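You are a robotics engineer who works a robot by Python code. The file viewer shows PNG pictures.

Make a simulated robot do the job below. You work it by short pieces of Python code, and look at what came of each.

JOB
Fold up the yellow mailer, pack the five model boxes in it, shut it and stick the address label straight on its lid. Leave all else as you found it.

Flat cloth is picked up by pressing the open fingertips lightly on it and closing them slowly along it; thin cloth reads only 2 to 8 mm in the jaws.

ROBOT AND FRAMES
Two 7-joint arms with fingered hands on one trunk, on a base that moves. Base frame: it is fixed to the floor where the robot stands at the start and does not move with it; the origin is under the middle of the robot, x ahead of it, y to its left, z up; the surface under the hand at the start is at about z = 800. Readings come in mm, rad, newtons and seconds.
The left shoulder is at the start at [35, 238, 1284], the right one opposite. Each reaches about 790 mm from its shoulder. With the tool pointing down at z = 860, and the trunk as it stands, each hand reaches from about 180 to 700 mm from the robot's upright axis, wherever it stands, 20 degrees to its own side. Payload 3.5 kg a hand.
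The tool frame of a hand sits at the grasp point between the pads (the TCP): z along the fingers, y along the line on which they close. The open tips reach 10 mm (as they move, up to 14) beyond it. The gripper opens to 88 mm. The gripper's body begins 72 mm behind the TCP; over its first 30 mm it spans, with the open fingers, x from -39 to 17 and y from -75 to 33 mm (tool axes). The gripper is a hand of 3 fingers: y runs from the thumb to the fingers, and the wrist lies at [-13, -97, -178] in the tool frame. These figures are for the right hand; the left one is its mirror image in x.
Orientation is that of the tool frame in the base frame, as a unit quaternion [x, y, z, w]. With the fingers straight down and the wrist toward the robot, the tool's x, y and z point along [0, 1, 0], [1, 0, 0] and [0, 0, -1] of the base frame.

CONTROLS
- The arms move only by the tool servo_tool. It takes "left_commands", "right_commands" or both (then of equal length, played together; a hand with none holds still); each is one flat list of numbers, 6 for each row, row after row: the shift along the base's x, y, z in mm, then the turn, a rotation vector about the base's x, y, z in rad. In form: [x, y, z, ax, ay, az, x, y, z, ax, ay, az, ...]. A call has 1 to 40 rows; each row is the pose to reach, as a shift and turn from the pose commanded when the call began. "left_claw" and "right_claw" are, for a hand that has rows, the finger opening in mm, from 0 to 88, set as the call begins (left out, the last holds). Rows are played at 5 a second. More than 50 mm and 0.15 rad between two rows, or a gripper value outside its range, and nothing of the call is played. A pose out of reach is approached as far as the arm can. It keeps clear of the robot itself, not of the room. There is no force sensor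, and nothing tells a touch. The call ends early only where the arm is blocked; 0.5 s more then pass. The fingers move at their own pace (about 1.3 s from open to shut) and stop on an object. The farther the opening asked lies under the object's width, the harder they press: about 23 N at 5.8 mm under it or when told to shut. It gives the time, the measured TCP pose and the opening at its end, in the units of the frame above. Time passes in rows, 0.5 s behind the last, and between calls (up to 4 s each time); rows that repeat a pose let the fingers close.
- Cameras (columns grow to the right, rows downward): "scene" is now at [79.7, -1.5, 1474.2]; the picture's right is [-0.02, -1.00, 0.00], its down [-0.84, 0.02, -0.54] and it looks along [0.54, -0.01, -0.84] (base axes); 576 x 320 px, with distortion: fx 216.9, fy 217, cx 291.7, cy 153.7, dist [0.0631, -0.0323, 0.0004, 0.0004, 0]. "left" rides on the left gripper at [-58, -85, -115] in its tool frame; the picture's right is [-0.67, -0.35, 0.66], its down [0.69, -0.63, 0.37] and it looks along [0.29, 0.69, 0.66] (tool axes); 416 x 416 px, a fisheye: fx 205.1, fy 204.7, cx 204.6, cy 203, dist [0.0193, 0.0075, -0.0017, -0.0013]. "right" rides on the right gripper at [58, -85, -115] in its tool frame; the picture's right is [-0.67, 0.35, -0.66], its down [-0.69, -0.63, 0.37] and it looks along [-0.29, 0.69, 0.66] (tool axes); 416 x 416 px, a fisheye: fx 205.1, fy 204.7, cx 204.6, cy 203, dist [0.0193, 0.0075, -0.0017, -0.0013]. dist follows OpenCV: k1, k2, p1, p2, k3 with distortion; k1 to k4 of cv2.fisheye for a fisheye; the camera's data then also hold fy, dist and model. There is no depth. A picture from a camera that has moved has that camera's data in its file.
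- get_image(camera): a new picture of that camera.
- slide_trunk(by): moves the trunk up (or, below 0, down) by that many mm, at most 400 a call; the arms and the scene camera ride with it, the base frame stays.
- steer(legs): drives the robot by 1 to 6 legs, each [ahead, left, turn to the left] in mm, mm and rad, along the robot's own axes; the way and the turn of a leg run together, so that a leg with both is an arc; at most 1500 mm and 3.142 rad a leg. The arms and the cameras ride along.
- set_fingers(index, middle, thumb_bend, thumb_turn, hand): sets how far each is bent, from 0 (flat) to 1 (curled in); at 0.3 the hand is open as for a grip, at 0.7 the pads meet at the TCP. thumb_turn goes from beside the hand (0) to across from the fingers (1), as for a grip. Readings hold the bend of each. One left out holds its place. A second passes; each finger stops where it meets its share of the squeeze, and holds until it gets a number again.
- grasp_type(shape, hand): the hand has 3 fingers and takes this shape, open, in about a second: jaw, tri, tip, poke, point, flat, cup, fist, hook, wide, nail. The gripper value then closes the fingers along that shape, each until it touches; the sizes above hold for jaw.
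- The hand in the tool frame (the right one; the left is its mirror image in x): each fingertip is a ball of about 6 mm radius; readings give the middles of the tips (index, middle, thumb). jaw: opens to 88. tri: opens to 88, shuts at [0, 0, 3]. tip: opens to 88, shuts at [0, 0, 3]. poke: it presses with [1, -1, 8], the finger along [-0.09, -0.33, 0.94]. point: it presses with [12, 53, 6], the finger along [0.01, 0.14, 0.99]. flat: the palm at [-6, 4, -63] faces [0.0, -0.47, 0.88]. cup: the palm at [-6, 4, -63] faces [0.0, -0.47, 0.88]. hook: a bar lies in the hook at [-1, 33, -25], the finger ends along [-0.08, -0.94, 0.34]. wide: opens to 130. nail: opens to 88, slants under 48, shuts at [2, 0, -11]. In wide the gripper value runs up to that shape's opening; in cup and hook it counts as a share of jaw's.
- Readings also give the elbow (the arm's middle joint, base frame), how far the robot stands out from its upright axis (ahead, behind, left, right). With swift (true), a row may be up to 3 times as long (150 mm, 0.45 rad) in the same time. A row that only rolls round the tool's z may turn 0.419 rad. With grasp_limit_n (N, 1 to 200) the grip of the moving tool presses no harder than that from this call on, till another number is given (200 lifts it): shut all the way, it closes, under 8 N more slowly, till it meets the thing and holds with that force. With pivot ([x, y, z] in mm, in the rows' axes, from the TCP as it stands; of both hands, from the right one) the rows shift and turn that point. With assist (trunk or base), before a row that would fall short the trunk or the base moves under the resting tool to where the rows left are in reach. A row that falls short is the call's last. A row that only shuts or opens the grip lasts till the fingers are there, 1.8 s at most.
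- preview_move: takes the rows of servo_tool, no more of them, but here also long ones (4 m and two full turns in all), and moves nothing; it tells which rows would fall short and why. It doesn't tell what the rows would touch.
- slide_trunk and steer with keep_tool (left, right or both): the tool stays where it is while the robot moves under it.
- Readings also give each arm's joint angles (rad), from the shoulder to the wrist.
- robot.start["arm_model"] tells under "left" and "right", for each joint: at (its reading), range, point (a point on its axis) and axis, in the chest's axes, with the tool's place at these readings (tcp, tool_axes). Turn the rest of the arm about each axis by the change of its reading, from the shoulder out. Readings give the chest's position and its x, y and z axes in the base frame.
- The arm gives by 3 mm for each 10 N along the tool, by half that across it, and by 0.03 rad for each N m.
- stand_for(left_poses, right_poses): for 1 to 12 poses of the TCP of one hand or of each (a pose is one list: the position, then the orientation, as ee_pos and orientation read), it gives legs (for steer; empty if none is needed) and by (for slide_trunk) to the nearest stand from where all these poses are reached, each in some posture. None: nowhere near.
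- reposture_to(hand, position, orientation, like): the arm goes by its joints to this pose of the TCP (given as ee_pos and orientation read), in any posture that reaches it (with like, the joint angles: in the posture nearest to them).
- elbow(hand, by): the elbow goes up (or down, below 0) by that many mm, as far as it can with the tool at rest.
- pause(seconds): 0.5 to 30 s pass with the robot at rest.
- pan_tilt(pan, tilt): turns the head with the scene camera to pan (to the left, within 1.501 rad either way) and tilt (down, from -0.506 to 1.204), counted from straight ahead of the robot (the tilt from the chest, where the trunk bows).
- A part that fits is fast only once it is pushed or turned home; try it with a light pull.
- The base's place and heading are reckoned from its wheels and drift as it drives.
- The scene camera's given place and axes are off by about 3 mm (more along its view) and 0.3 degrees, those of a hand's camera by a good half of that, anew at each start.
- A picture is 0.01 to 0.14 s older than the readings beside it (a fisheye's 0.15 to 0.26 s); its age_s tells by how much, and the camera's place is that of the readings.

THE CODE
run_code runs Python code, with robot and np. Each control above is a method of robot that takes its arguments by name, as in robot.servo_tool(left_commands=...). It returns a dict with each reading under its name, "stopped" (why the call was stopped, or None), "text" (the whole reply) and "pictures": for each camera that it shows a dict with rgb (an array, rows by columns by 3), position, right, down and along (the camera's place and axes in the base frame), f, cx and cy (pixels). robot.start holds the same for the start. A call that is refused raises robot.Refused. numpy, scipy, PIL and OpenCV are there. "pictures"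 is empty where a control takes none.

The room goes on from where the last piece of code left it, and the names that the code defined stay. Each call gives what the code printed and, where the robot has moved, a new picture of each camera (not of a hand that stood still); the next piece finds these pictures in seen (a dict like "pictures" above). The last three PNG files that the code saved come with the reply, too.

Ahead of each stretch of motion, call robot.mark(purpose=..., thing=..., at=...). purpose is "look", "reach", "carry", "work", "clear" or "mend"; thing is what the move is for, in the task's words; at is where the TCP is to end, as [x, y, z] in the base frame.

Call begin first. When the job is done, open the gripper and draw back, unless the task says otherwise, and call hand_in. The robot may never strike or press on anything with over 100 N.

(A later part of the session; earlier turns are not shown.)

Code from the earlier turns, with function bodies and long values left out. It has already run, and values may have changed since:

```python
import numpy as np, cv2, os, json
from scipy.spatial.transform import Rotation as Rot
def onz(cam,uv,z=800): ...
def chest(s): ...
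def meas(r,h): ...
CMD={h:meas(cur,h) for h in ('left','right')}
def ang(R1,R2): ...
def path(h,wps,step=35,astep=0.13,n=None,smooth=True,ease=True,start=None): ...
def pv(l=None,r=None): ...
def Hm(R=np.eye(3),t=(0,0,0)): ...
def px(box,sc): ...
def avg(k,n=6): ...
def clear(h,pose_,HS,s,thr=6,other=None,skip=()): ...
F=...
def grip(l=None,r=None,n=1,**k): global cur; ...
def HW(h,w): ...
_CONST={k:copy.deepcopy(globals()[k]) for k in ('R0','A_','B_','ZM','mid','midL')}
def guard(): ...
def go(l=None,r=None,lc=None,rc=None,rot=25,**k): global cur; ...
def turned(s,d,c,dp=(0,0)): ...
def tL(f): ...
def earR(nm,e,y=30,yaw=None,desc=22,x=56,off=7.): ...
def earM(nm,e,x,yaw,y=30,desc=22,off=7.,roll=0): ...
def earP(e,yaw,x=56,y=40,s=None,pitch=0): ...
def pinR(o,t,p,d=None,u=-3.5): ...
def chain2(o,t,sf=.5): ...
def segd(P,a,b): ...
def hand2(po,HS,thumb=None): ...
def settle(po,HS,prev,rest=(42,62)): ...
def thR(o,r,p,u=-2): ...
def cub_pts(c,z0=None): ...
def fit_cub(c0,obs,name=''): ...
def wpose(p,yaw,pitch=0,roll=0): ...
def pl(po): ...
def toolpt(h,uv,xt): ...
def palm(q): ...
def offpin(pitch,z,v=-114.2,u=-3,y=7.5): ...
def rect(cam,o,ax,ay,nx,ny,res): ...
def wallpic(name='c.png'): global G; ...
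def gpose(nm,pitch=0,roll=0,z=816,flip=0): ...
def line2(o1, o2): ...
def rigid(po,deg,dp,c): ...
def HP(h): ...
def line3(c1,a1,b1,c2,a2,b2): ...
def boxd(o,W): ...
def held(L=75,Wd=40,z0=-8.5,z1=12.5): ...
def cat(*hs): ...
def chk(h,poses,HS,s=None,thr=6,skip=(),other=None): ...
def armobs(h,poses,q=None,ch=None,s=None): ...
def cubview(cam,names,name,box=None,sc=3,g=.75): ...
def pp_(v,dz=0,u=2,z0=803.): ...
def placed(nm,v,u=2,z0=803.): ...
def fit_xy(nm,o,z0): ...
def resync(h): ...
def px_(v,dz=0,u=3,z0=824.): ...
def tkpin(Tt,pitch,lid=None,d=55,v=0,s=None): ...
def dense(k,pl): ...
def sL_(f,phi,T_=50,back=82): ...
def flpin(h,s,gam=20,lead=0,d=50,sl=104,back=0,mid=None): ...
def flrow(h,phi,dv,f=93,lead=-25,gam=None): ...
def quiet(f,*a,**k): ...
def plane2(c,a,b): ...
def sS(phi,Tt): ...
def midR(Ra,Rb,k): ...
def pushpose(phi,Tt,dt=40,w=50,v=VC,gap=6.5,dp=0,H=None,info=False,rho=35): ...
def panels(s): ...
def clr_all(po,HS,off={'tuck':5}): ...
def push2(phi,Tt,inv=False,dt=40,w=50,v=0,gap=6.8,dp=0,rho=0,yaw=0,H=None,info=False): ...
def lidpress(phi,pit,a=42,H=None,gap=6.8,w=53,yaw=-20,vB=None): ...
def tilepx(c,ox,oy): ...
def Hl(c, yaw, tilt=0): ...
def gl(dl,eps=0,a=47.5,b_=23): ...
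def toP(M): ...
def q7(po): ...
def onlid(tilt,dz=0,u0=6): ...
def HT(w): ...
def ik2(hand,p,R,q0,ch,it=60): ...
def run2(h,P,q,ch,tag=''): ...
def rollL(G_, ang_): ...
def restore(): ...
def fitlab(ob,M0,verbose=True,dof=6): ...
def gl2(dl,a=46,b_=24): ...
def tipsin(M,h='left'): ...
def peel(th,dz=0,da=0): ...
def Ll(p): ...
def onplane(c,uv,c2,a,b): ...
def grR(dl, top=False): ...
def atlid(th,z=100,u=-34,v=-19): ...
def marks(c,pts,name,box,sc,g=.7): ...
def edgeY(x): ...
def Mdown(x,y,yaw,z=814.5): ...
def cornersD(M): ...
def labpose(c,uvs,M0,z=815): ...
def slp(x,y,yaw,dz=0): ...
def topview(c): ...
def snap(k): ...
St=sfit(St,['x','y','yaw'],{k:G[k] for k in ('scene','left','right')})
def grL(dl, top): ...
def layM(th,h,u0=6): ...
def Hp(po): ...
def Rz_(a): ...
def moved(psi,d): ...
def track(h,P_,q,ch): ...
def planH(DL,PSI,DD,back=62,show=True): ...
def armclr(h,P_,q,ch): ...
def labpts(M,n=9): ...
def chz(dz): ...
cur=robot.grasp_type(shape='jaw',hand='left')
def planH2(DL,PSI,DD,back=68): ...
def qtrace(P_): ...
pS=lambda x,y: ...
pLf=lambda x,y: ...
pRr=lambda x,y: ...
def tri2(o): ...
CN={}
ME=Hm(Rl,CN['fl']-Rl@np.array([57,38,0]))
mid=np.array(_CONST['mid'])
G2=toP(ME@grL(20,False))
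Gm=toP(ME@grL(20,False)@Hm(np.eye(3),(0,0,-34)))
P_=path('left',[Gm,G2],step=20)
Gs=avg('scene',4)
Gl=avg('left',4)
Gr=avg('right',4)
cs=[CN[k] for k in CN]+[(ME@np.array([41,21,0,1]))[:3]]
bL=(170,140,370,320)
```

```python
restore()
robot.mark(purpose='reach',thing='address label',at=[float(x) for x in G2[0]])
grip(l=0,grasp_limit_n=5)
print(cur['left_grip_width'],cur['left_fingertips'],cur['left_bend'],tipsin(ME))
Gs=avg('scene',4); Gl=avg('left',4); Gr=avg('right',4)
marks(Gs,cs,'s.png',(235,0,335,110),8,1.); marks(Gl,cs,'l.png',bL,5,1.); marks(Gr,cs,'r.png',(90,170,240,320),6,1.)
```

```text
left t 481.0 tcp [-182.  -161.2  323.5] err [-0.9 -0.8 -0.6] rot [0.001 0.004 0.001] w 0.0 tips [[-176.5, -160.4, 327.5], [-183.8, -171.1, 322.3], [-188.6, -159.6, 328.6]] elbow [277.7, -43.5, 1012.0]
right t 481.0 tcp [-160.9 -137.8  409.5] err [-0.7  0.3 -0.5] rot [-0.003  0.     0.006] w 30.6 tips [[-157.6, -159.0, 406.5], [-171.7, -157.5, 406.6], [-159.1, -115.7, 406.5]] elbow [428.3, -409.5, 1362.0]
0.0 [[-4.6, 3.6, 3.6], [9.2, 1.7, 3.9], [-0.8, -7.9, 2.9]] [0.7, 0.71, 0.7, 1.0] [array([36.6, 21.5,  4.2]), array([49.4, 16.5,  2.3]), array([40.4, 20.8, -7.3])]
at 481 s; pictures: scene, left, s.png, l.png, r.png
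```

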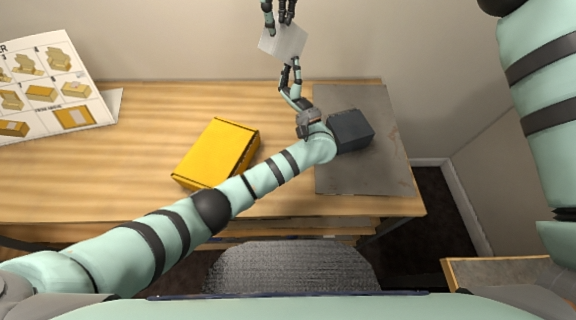

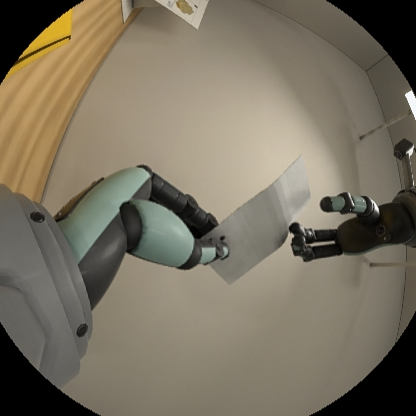

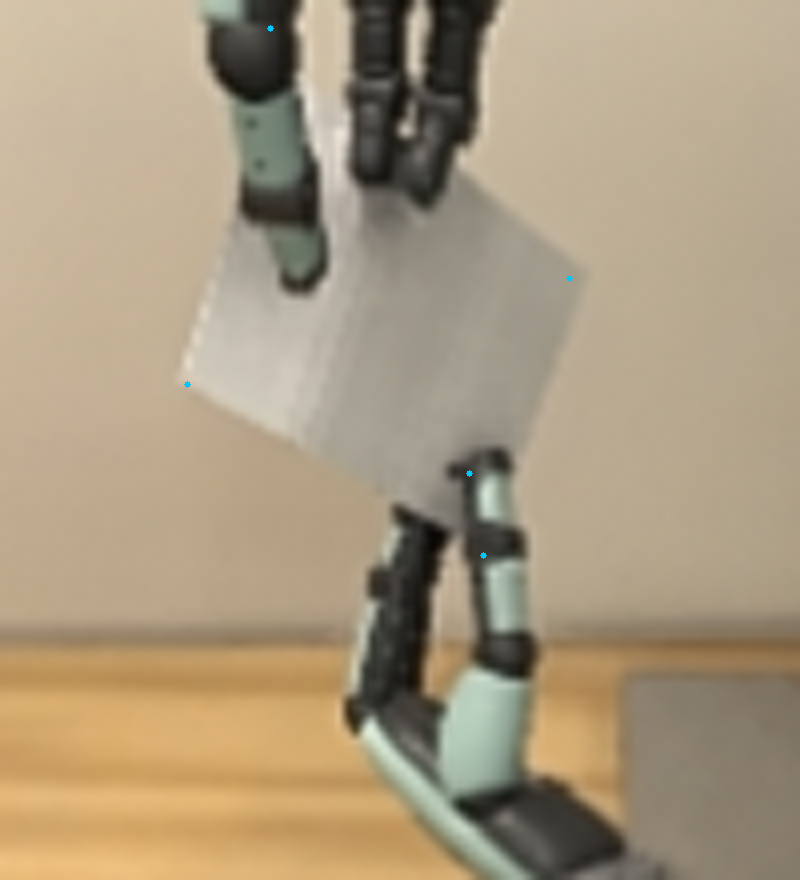

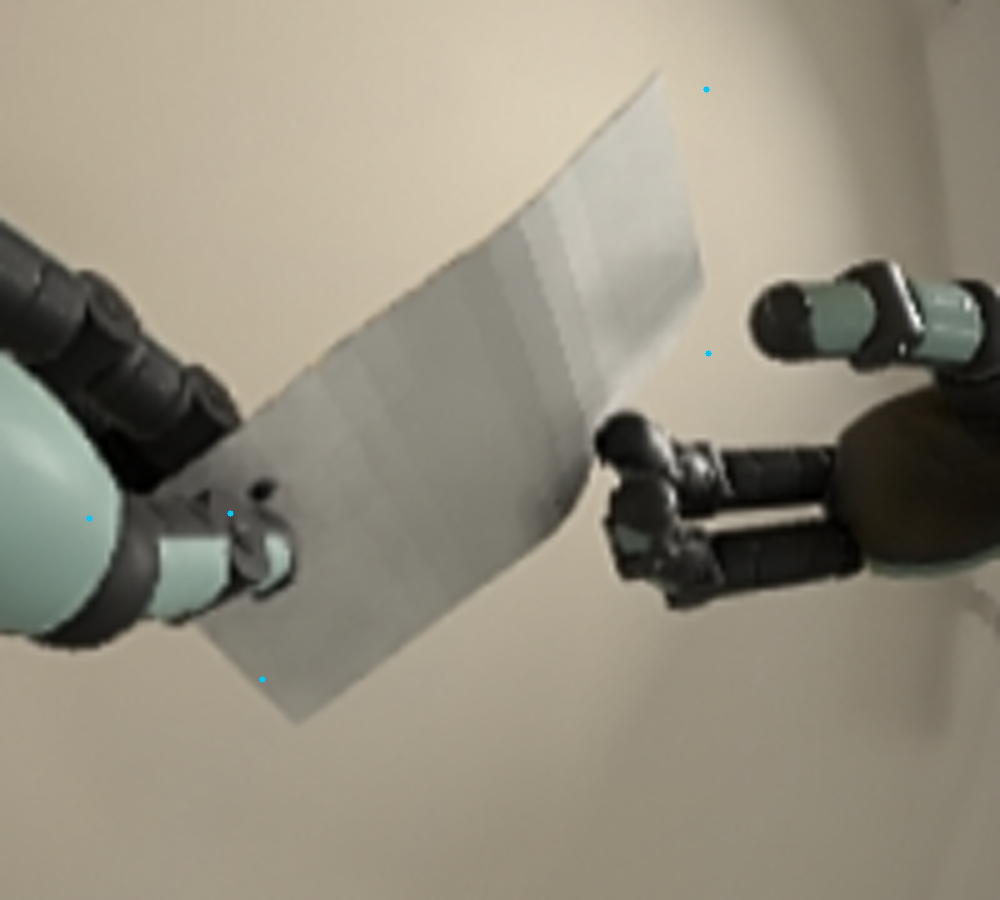

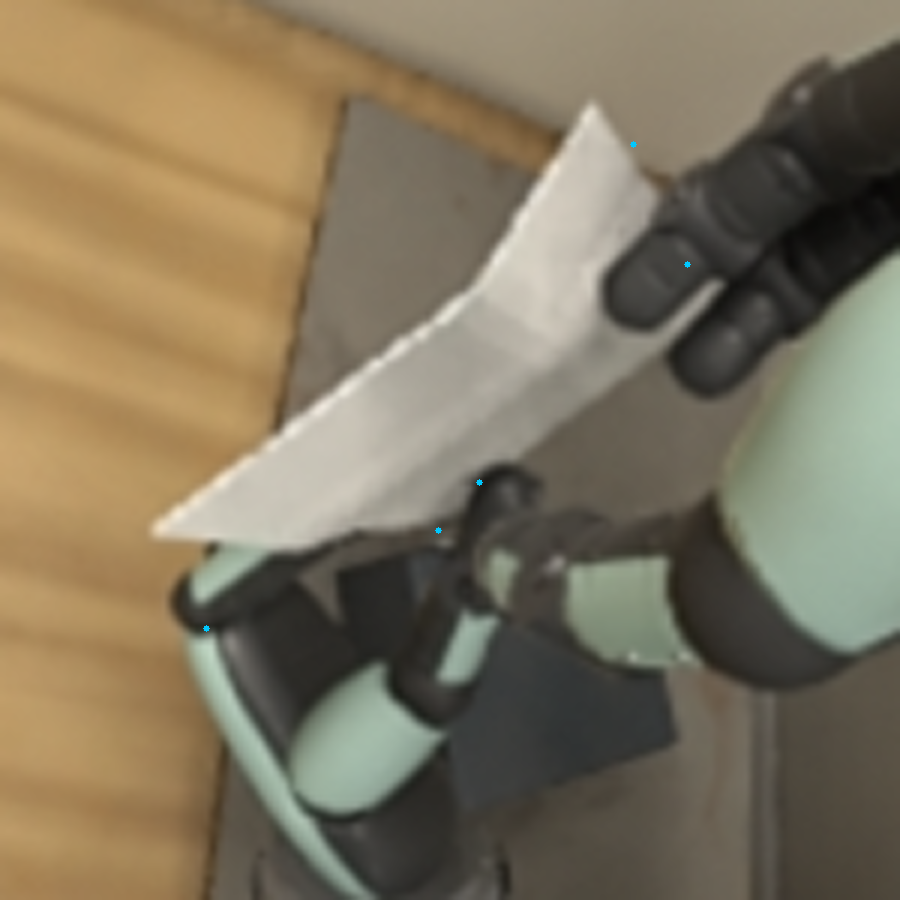

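```python
restore()
nn=ME[:3,2]; p0,R_=CMD['right']; dd=-nn*np.array([.6,1,1])
P_=[(p0+dd*s+np.array([0,0,.3*s]),R_) for s in (3,8,16,27,40)]
robot.mark(purpose='clear',thing='address label',at=[float(x) for x in P_[-1][0]])
go(r=P_)
Gs=avg('scene',4); Gl=avg('left',4); Gr=avg('right',4)
marks(Gs,[],'s.png',(225,0,335,110),8,1.); marks(Gl,[],'l.png',(170,100,370,320),4,1.); marks(Gr,[],'r.png',(70,130,240,320),5,1.)
```

```text
right 5 rows, span 41 mm 0 deg
left t 482.6 tcp [-181.9 -161.4  323.3] err [-0.9 -1.1 -0.8] rot [0.001 0.004 0.001] w 0.0 tips [[-176.0, -159.5, 326.8], [-183.6, -171.1, 321.8], [-188.2, -160.7, 327.2]] elbow [277.7, -43.5, 1012.0]
right t 482.6 tcp [-194.7 -134.8  432.7] err [-0.7 -0.3 -0.8] rot [-0.001 -0.001 -0.001] w 30.6 tips [[-191.6, -156.0, 429.7], [-205.6, -154.5, 429.7], [-192.7, -112.7, 429.7]] elbow [421.5, -446.5, 1385.1]
at 483 s; pictures: scene, right, s.png, l.png, r.png
```

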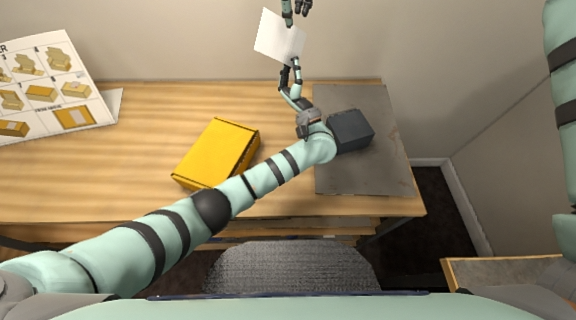

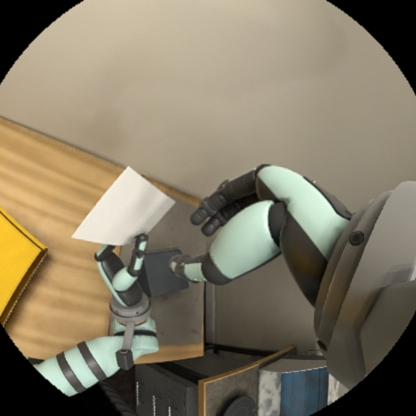

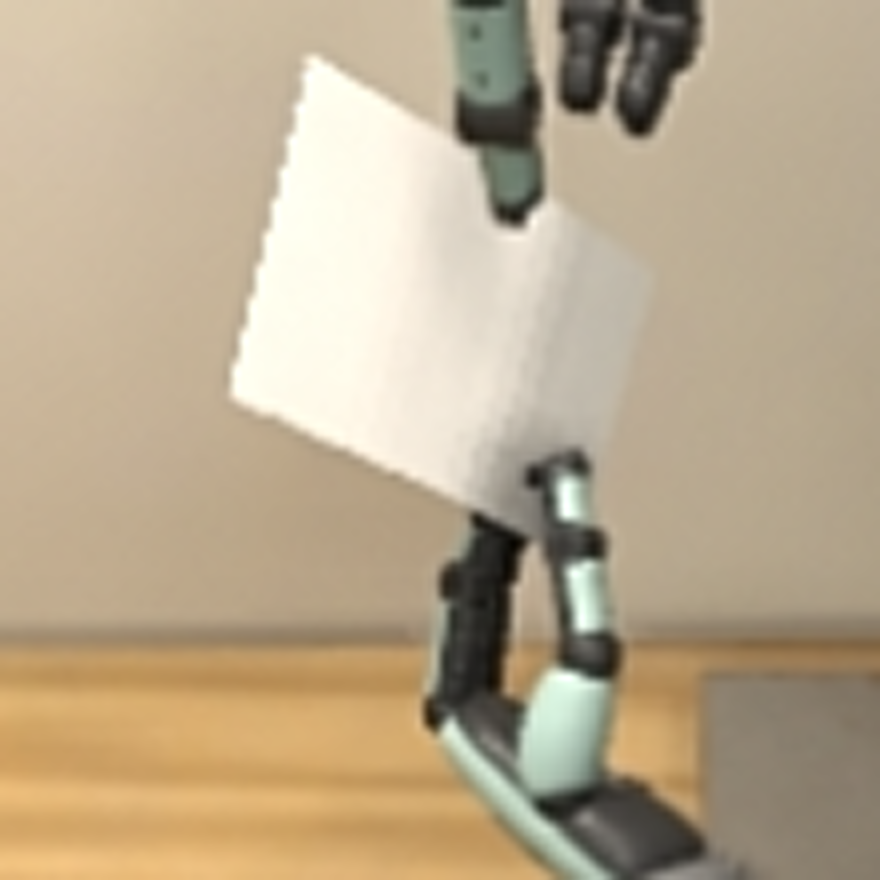

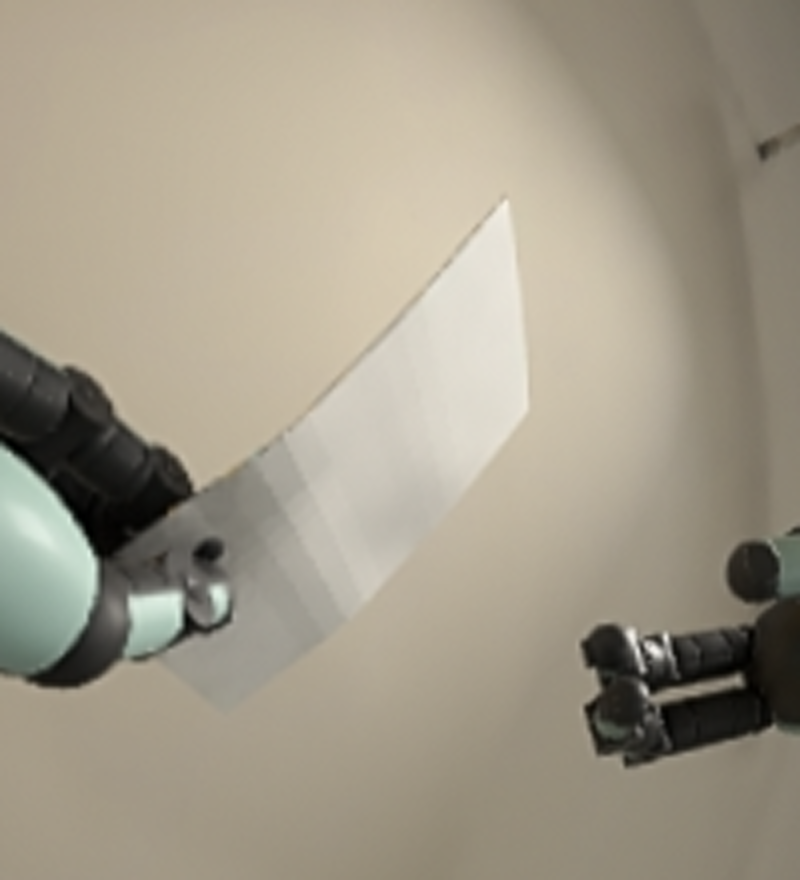

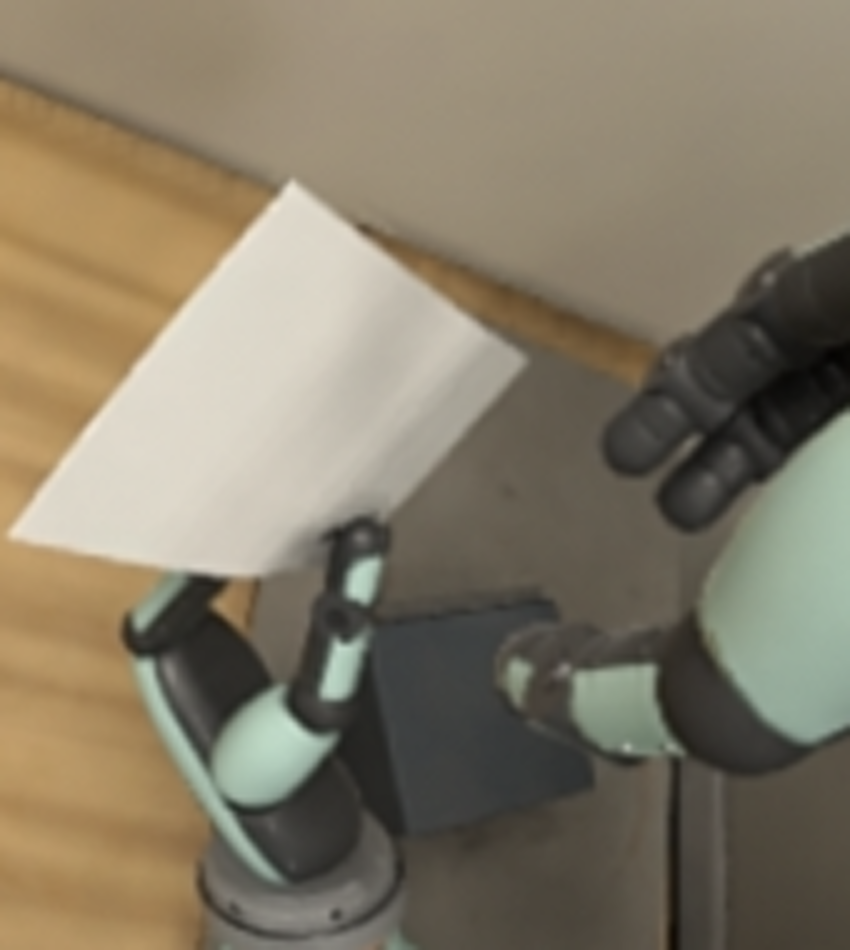

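```python
a1=px((225,0,335,110),8); a2=px((170,100,370,320),4); a3=px((70,130,240,320),5)
obs={'nr':[(Gs,a1(308,52)),(Gl,a2(529,408)),(Gr,a3(292,177))],
     'nl':[(Gs,a1(230,396)),(Gl,a2(507,196)),(Gr,a3(7,537))],
     'fr':[(Gs,a1(656,272)),(Gl,a2(226,714)),(Gr,a3(529,359))]}
HL=Hp(meas(cur,'left')); iHL=np.linalg.inv(HL); nomL=HL@np.linalg.inv(grL(20,False))   # nominal label frame
CN={}
for k,o in obs.items():
    CN[k],r_=tri2(o); print(k,CN[k].round(1),r_,'nominal frame',(np.linalg.inv(nomL)@np.r_[CN[k],1])[:3].round(1))
print(np.linalg.norm(CN['nr']-CN['nl']),np.linalg.norm(CN['nr']-CN['fr']))
yv=CN['nl']-CN['nr']; yv/=np.linalg.norm(yv); print('width dir in nominal',(nomL[:3,:3].T@yv).round(3),'in tool',(HL[:3,:3].T@yv).round(3))
print('gravity in nominal',(nomL[:3,:3].T@[0,0,-1]).round(2))
```

```text
nr [ 613.  -127.  1224.1] [np.float64(0.3), np.float64(0.8), np.float64(0.4)] nominal frame [-57.2 -35.7  23.2]
nl [ 559.7 -108.9 1173. ] [np.float64(0.3), np.float64(1.2), np.float64(0.3)] nominal frame [-54.7  40.4  22.7]
fr [ 648.1 -211.  1156.1] [np.float64(0.1), np.float64(0.7), np.float64(0.8)] nominal frame [ 53.2 -38.2  -3.6]
76.08883386292415 113.67416016309623
width dir in nominal [ 0.033  0.999 -0.006] in tool [-0.311 -0.006 -0.95 ]
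gravity in nominal [0.7  0.65 0.29]
at 483 s; pictures: none, as the robot has not moved
```

```python
restore()
relL=np.linalg.inv(grL(20,False))@Hm(Rz_(-1.6),np.array([54.3,-.2,0])-Rz_(-1.6)@np.array([57,0,0]))   # label frame in left tool frame
PIN=(np.linalg.inv(relL)@np.array([1,-1,2.3,1]))[:3]; print('pinch in label',PIN.round(1))
def layP(th,u,h,v=0,yaw=0):
    R=F.R@Rz_(yaw)@Rot.from_euler('y',-th,degrees=True).as_matrix()
    return toP(Hm(R,F.w([u,PIN[1]+v,75+h])-R@PIN)@np.linalg.inv(relL))
ch0=chest(cur); qL0=np.array(cur['left_joint angles']); qR0=np.array(cur['right_joint angles'])
A0=CMD['left']; A3=layP(42,-2,122); print(A0[0].round(),A3[0].round(),np.degrees(ang(A0[1],A3[1])),Rot.from_matrix(A3[1]@A0[1].T).as_rotvec().round(2))
wps=[((560,-110,1105),midR(A0[1],A3[1],.33)),((515,-15,1062),midR(A0[1],A3[1],.70)),A3]
PL=path('left',wps,step=40,astep=.115); print(len(PL))
a=track('left',PL,qL0,ch0); print('left err %.0f m %.2f r %.0f..%.0f dq %.2f'%a[1:6],a[0].round(2)); armclr('left',PL,qL0,ch0)
RW=F.ori(-72,0,15); print('RW z',(F.R.T@RW[:,2]).round(2),'y',(F.R.T@RW[:,1]).round(2))
W3=(F.w([-112,0,150]),RW); B0=CMD['right']
PR=path('right',[((575,-245,1200),midR(B0[1],RW,.3)),((520,-200,1060),midR(B0[1],RW,.7)),W3],n=len(PL)-5); PRp=[B0]*5+PR
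a=track('right',PR,qR0,ch0); print('right err %.0f m %.2f r %.0f..%.0f dq %.2f'%a[1:6],a[0].round(2))
chk('left',PL,HW('left',3),St,30,other=lambda i:(PRp[i],HW('right',40)))
HsR=HW('right',40)
print('label-right',[int((np.linalg.norm((HsR[0]@b[1].T+b[0])[:,None]-labpts(Hp(a_)@relL)[None],axis=-1).min(1)-HsR[1]).min()) for a_,b in zip(PL,PRp)])
t=pv(PL,PRp)
```

```text
pinch in label [43.1 20.8  0. ]
[ 600. -183. 1124.] [476.  40. 998.] 157.46824474204752 [ 2.49 -0.58  1.  ]
25
left err 0 m 0.34 r 416..524 dq 0.07 [ 0.35  1.25 -0.97  1.77  0.29  1.08 -0.59]
left arm-table [137. 125. 114. 104.  96.  88.  82.  77.  74.  72.  71.  71.  72.  74.
  78.  82.  86.  92.  97. 102. 106. 111. 115. 118. 119.] 
 arm-mailer [95. 87. 78. 69. 59. 47. 34. 20.  5. -5. -6. -6. -5. -3.  1.  5.  9. 15.
 20. 25. 32. 41. 50. 60. 64.]
RW z [ 0.25  0.08 -0.97] y [ 0.31 -0.95  0.  ]
right err 0 m 0.43 r 351..454 dq 0.12 [ 1.15  0.24 -1.3   1.78  1.01 -1.87  2.44]
  row 9 {'wrist-front-': 19.8, 'wrist-lid-': 28.6, 'wrist-tuck-': 28.7}
  row 10 {'wrist-front-': 8.0, 'wrist-lid-': 13.4, 'wrist-tuck-': 14.1}
  row 11 {'wrist-front+': 6.6, 'wrist-lid-': 6.9, 'wrist-tuck-': 8.2}
  row 12 {'wrist-lid-': 6.7, 'wrist-tuck+': 12.8, 'wrist-front+': 16.2}
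  row 13 {'wrist-lid-': 7.6, 'wrist-tuck+': 25.8}
  row 14 {'wrist-lid-': 9.6}
  row 15 {'wrist-lid-': 12.6, 'wrist-fL+': 25.6, 'wrist-sL-': 26.7, 'wrist-iL-': 27.0}
  row 16 {'wrist-lid-': 16.4, 'wrist-fL+': 23.0, 'wrist-sL-': 23.3, 'wrist-iL-': 23.9, 'wrist-eBL+': 26.8, 'wrist-oL+': 27.5}
  row 17 {'wrist-lid-': 21.0, 'wrist-sL-': 23.0, 'wrist-fL+': 23.7, 'wrist-iL-': 24.0, 'wrist-oL+': 26.3, 'wrist-eBL+': 26.4}
  row 18 {'wrist-sL-': 25.9, 'wrist-lid-': 26.0, 'wrist-iL-': 27.2, 'wrist-fL+': 27.5, 'wrist-oL+': 28.1, 'wrist-back+': 28.5}
label-right [32, 30, 30, 24, 17, 24, 44, 59, 62, 60, 58, 56, 54, 54, 55, 57, 59, 52, 45, 38, 31, 25, 22, 21, 22]
preview: every row is in reach
left fingertips at the last pose, as now bent (base frame): [[474.0, 32.0, 997.0], [483.0, 43.0, 1004.0], [479.0, 43.0, 992.0]]
right fingertips at the last pose, as now bent (base frame): [[487.0, -65.0, 949.0], [488.0, -79.0, 945.0], [444.0, -71.0, 947.0]]
at 483 s; pictures: scene
```

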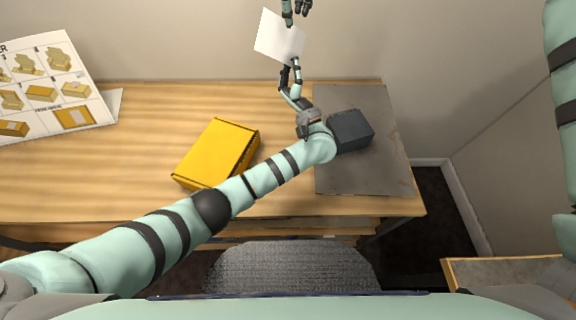

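```python
wps=[((565,-95,1150),midR(A0[1],A3[1],.30)),((520,5,1115),midR(A0[1],A3[1],.70)),A3]
PL=path('left',wps,step=40,astep=.115); print(len(PL))
a=track('left',PL,qL0,ch0); print('left err %.0f m %.2f r %.0f..%.0f dq %.2f'%a[1:6],a[0].round(2)); armclr('left',PL,qL0,ch0)
W3=(F.w([-128,0,150]),RW)
PRp=path('right',[((565,-270,1215),midR(B0[1],RW,.3)),((505,-235,1070),midR(B0[1],RW,.7)),W3],n=len(PL))
a=track('right',PRp,qR0,ch0); print('right err %.0f m %.2f r %.0f..%.0f dq %.2f'%a[1:6],a[0].round(2))
chk('left',PL,HW('left',3),St,30,other=lambda i:(PRp[i],HW('right',40)))
print('label-right',[int((np.linalg.norm((HsR[0]@b[1].T+b[0])[:,None]-labpts(Hp(a_)@relL)[None],axis=-1).min(1)-HsR[1]).min()) for a_,b in zip(PL,PRp)])
HsL=HW('left',3)
print('hand-hand',[int((np.linalg.norm((HsR[0]@b[1].T+b[0])[:,None]-(HsL[0]@a_[1].T+a_[0])[None],axis=-1)-HsR[1][:,None]-HsL[1][None]).min()) for a_,b in zip(PL,PRp)])
t=pv(PL,PRp)
```

```text
25
left err 0 m 0.35 r 416..521 dq 0.09 [ 0.34  1.25 -0.97  1.77  0.29  1.08 -0.59]
left arm-table [141. 137. 133. 130. 127. 124. 122. 121. 120. 120. 120. 122. 124. 126.
 130. 134. 139. 144. 146. 145. 142. 137. 131. 123. 119.] 
 arm-mailer [95. 86. 80. 75. 70. 64. 57. 49. 43. 43. 43. 45. 47. 49. 53. 57. 62. 67.
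 69. 69. 69. 68. 66. 65. 64.]
right err 0 m 0.31 r 318..455 dq 0.12 [ 1.08  0.26 -1.25  1.85  1.   -1.93  2.42]
label-right [43, 63, 86, 96, 94, 89, 84, 80, 78, 78, 80, 82, 86, 89, 91, 92, 91, 87, 78, 69, 60, 50, 42, 36, 36]
hand-hand [88, 95, 105, 118, 129, 136, 141, 146, 153, 161, 169, 172, 175, 178, 179, 179, 176, 171, 163, 154, 142, 129, 116, 104, 99]
preview: every row is in reach
left fingertips at the last pose, as now bent (base frame): [[474.0, 32.0, 997.0], [483.0, 43.0, 1004.0], [479.0, 43.0, 992.0]]
right fingertips at the last pose, as now bent (base frame): [[483.0, -80.0, 949.0], [483.0, -94.0, 945.0], [440.0, -86.0, 947.0]]
at 483 s; pictures: scene
```

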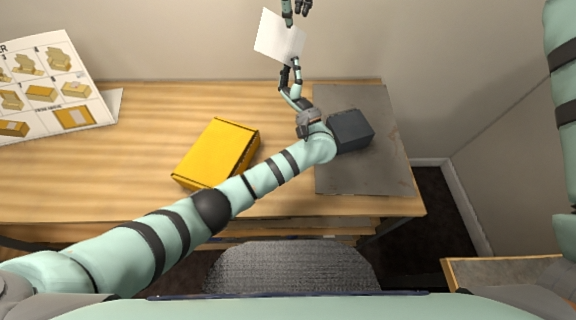

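```python
restore()
robot.mark(purpose='carry',thing='address label',at=[float(x) for x in A3[0]])
go(PL,PRp,rc=40,rot=165)
print(cur['left_fingertips'],cur['right_fingertips'])
```

```text
left 25 rows, span 286 mm 157 deg
right 25 rows, span 321 mm 28 deg
left t 488.7 tcp [ -3.7  23.7 198.6] err [-0.9  0.3  1. ] rot [ 0.002 -0.001 -0.001] w 0.0 tips [[-10.2, 22.6, 197.1], [0.7, 17.4, 205.0], [-0.9, 21.8, 193.5]] elbow [118.0, 297.1, 1115.9]
right t 488.7 tcp [-127.    -0.6  149.8] err [ 1.  -0.6 -0.2] rot [-0.001 -0.005 -0.004] w 38.8 tips [[-114.1, -23.5, 148.2], [-126.4, -28.1, 144.3], [-134.4, 25.2, 146.3]] elbow [419.8, -427.5, 1134.2]
[[-5.2, 3.3, 2.9], [9.1, 1.8, 3.5], [-0.7, -5.6, 2.2]] [[4.7, 25.8, 3.0], [-9.0, 26.4, 3.3], [-0.1, -26.8, 3.5]]
at 489 s; pictures: scene, right, left
```

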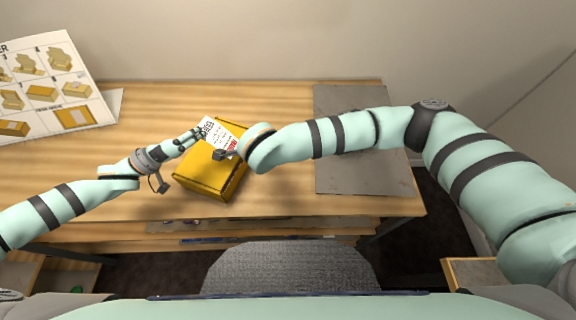

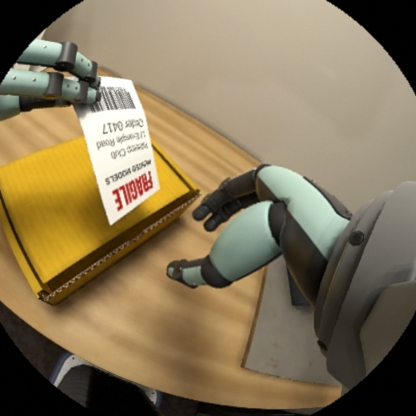

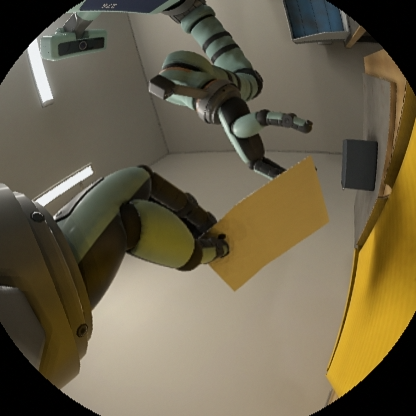

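```python
Gs=avg('scene',6); Gl=avg('left',6); Gr=avg('right',6)
lidc=[F.w([u,v,75]) for u,v in ((-70,-113),(-70,113),(82,113),(82,-113))]
bS=(160,100,280,210); bL=(195,130,415,410); bR=(0,60,220,320)
marks(Gs,lidc,'s.png',bS,8,1.); marks(Gl,lidc,'l.png',bL,4,.8); marks(Gr,lidc,'r.png',bR,4,1.)
```

```text
at 489 s; pictures: s.png, l.png, r.png
```

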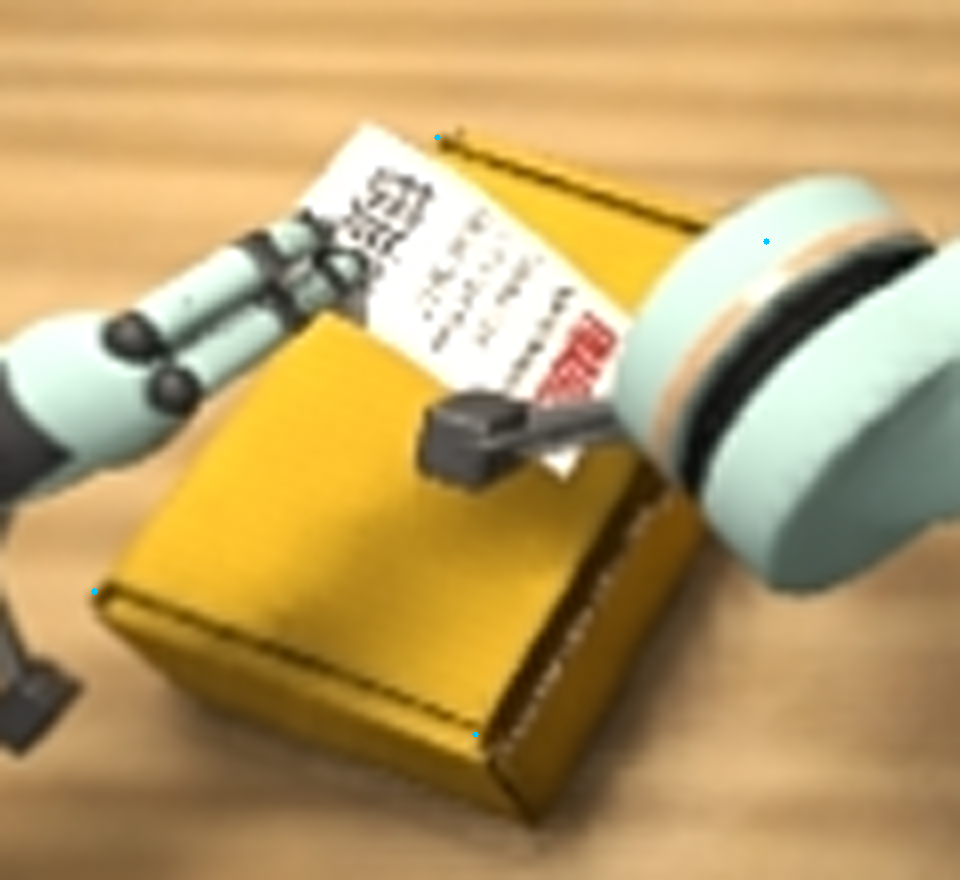

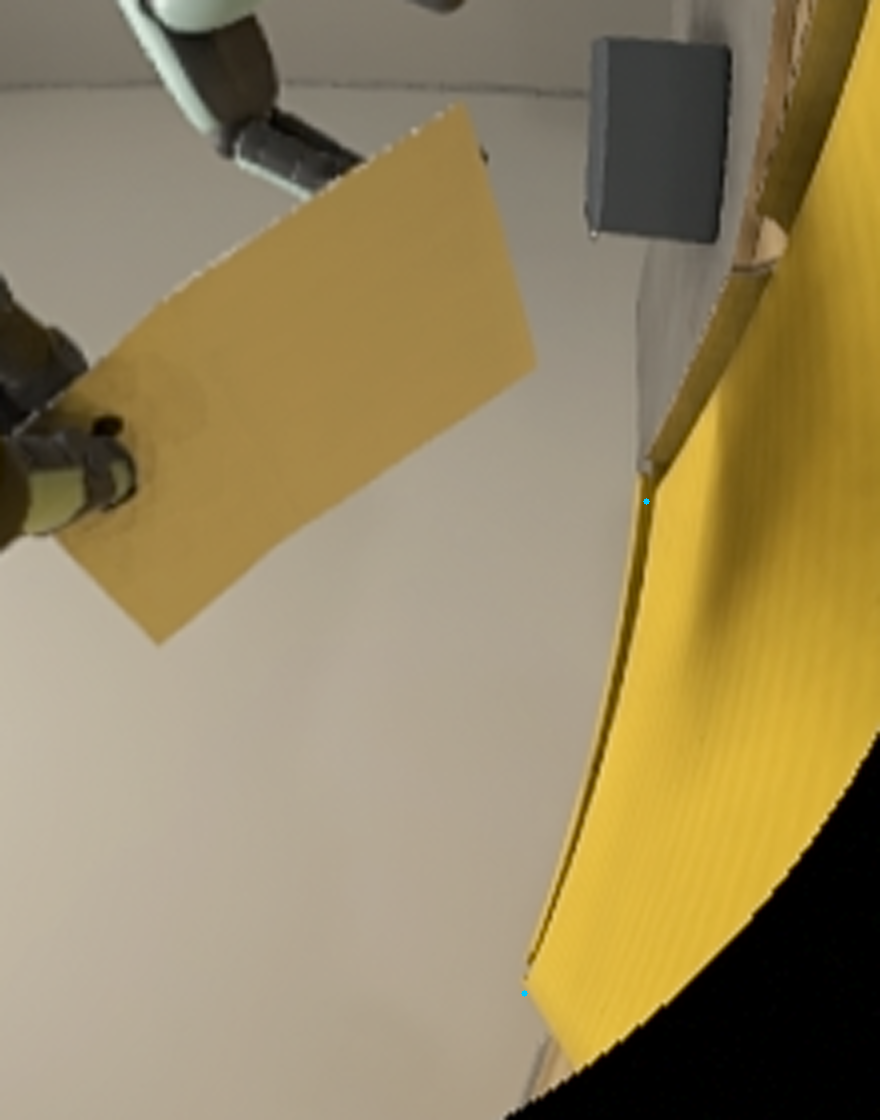

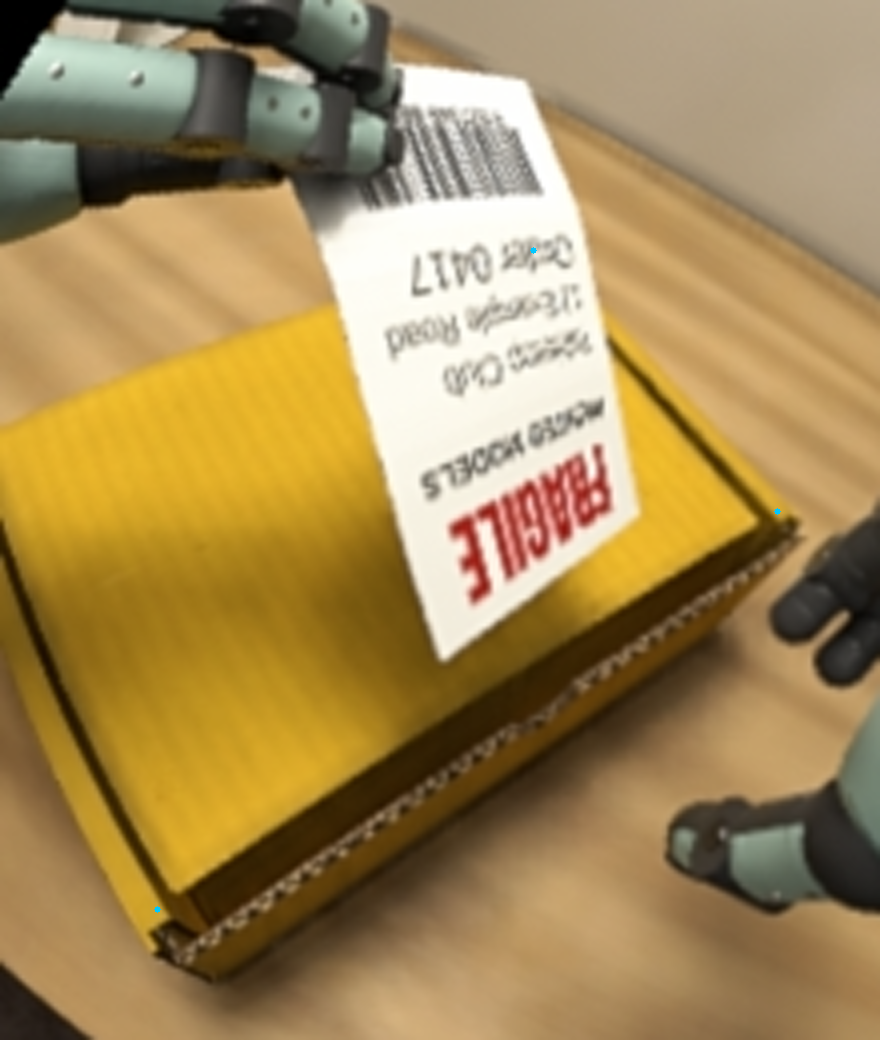

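```python
a1=px(bS,8); a2=px(bL,4); a3=px(bR,4)
obs={'nl':[(Gs,a1(566,480)),(Gl,a2(463,98)),(Gr,a3(441,663))],
     'nr':[(Gl,a2(538,370)),(Gr,a3(640,516))],
     'fr':[(Gs,a1(364,122)),(Gl,a2(158,647)),(Gr,a3(526,80))],
     'hr':[(Gl,a2(272,550)),(Gr,a3(582,215))],
     'hl':[(Gl,a2(163,300)),(Gr,a3(330,275))],
     'lid far front':[(Gl,a2(655,490)),(Gr,a3(756,524))],
     'lid near front':[(Gs,a1(480,722)),(Gr,a3(178,896))],
     'lid far back':[(Gs,a1(440,150)),(Gl,a2(530,975))]}
CN={}
for k,o in obs.items():
    CN[k],r_=tri2(o); print(k,(F.l(CN[k])).round(1),[float(x) for x in r_])
e=F.l(CN['nl'])-F.l(CN['nr']); print('free edge',e.round(1),np.linalg.norm(e).round(1),'yaw %.1f tilt %.1f'%(np.degrees(np.arctan2(-e[0],e[1])),np.degrees(np.arctan2(e[2],e[1]))))
e=F.l(CN['fr'])-F.l(CN['nr']); print('side',e.round(1),np.linalg.norm(e).round(1),'yaw %.1f'%np.degrees(np.arctan2(e[1],e[0])))
for z in (70,72,75):
    fe=[F.l(onz(Gr,a3(*xy),800+z)) for xy in ((178,896),(330,795),(500,685),(640,595),(756,524))]; print(z,'lid front edge (right cam)',np.array(fe)[:,:2].round(1).tolist())
    fe=[F.l(onz(Gr,a3(*xy),800+z)) for xy in ((0,428),(160,365),(330,305))]; print(z,'lid back edge',np.array(fe)[:,:2].round(1).tolist())
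```

```text
nl [-80.7  40.4 138.9] [0.4, 0.2, 1.4]
nr [-65.7 -31.8 119.6] [0.1, 0.1]
fr [ 20.5 -34.  191.4] [0.3, 0.5, 0.3]
hr [-10.9 -36.  172.7] [1.0, 1.1]
hl [-30.3  36.7 187.1] [1.0, 1.2]
lid far front [ -69.7 -102.1   74.3] [0.1, 0.1]
lid near front [-68.5 107.5  71.2] [0.3, 0.6]
lid far back [  75.6 -106.    76.7] [0.0, 0.0]
free edge [-15.   72.2  19.2] 76.2 yaw 11.7 tilt 14.9
side [86.3 -2.2 71.8] 112.3 yaw -1.5
70 lid front edge (right cam) [[-68.8, 107.3], [-68.9, 61.1], [-69.0, 5.4], [-68.5, -49.4], [-68.6, -106.0]]
70 lid back edge [[88.2, 99.6], [86.5, 41.9], [87.3, -24.1]]
72 lid front edge (right cam) [[-69.4, 107.1], [-69.5, 61.4], [-69.6, 6.2], [-69.1, -48.1], [-69.2, -104.2]]
72 lid back edge [[86.1, 99.5], [84.4, 42.3], [85.2, -23.0]]
75 lid front edge (right cam) [[-70.3, 106.8], [-70.4, 61.8], [-70.5, 7.4], [-70.0, -46.1], [-70.1, -101.3]]
75 lid back edge [[83.0, 99.3], [81.3, 43.0], [82.0, -21.4]]
at 489 s; pictures: none, as the robot has not moved
```

```python
restore()
pinF=lambda po:F.l(po[0]+po[1]@np.array([1,-1,2.3]))
pm=pinF(meas(cur,'left')); pc=pinF(CMD['left']); print('pinch meas',pm.round(1),'cmd',pc.round(1))
NR=np.array([-50.5,-36.5,73.]); d0=pm-F.l(CN['nr']); print(d0.round(1),np.linalg.norm(d0).round(1))
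def atpin(pF,R=None):
    R=CMD['left'][1] if R is None else R; return (F.w(np.array(pF)+(pc-pm)*.5)-R@np.array([1,-1,2.3]),R)
def arcp(h):
    k=np.clip((d0[2]-h)/26,0,1); dv=d0[1]+(58.8-d0[1])*k; Lr=np.linalg.norm(d0)+(115.5-np.linalg.norm(d0))*k
    return NR+[np.sqrt(Lr**2-dv**2-h**2),dv,h]
for h in (79,70,60,50,42,36): 
    po=atpin(arcp(h)); print(h,arcp(h).round(1),dict(list(clear('left',po,HW('left',3),St,25).items())[:4]))
```

```text
pinch meas [ -2.9  21.2 198. ] cmd [ -2.   20.8 197. ]
[62.9 52.9 78.4] 113.6
79 [ 11.6  16.4 152. ] {'cam-oL-': 7.5, 'cam-sL-': 8.9, 'cam-eBL-': 11.2, 'cam-iL+': 14.8}
70 [ 21.1  18.3 143. ] {'cam-oL-': 9.3, 'cam-sL+': 11.3, 'cam-eBL-': 12.9, 'cam-iL+': 16.6}
60 [ 29.2  20.6 133. ] {'cam-oL-': 11.5, 'cam-eBL-': 15.1, 'cam-sL+': 16.6, 'cam-back+': 17.4}
50 [ 35.4  22.3 123. ] {'cam-oL-': 13.3, 'cam-eBL-': 16.9, 'th0-lid-': 18.0, 'cam-back+': 18.4}
42 [ 39.6  22.3 115. ] {'th0-lid-': 9.9, 'th1-lid-': 13.4, 'th0-back+': 13.6, 'cam-oL-': 13.6}
36 [ 42.2  22.3 109. ] {'th0-lid-': 3.9, 'th0-back+': 7.0, 'th1-lid-': 7.4, 'cam-table': 8.8}
at 489 s; pictures: none, as the robot has not moved
```

```python
restore()
NR=np.array([-50.5,-34.5,73.])
wps=[atpin(arcp(78.4)+[-1,0,14]),atpin(arcp(78.4))]
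P_=path('left',wps,step=14)+[atpin(arcp(h)) for h in (74,69,64,60)]
print([pinF(p).round(0).tolist() for p in P_]); t=pv(P_); assert 'short' not in t
robot.mark(purpose='carry',thing='address label',at=[float(x) for x in P_[-1][0]])
go(P_)
Gs=avg('scene',5); Gl=avg('left',5); Gr=avg('right',5)
tgt=[F.w([u,v+3.5,73]) for u,v in ((-50.5,-38),(-50.5,38),(63.5,38),(63.5,-38))]
bL=(195,110,415,390); bR=(0,80,220,320)
marks(Gs,tgt,'s.png',bS,8,1.); marks(Gl,tgt,'l.png',bL,4,.8); marks(Gr,tgt,'r.png',bR,4,1.)
```

```text
[[2.0, 20.0, 192.0], [7.0, 19.0, 181.0], [11.0, 18.0, 169.0], [13.0, 18.0, 157.0], [13.0, 18.0, 151.0], [18.0, 19.0, 146.0], [22.0, 20.0, 141.0], [27.0, 22.0, 136.0], [30.0, 22.0, 132.0]]
preview: every row is in reach
left fingertips at the last pose, as now bent (base frame): [[483.0, 64.0, 933.0], [490.0, 74.0, 939.0], [487.0, 72.0, 928.0]]
left 9 rows, span 72 mm 0 deg
left t 490.8 tcp [ 27.8  25.  133.2] err [-1.   0.1  0.1] rot [ 0.001  0.    -0.005] w 0.0 tips [[21.2, 23.9, 131.7], [32.1, 18.8, 139.6], [31.1, 21.9, 127.8]] elbow [134.5, 277.9, 1081.1]
right t 490.8 tcp [-127.    -0.6  149.8] err [ 1.  -0.6 -0.2] rot [-0.001 -0.005 -0.004] w 38.8 tips [[-114.1, -23.5, 148.2], [-126.4, -28.1, 144.3], [-134.4, 25.2, 146.3]] elbow [419.8, -427.5, 1134.2]
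at 491 s; pictures: scene, left, s.png, l.png, r.png
```

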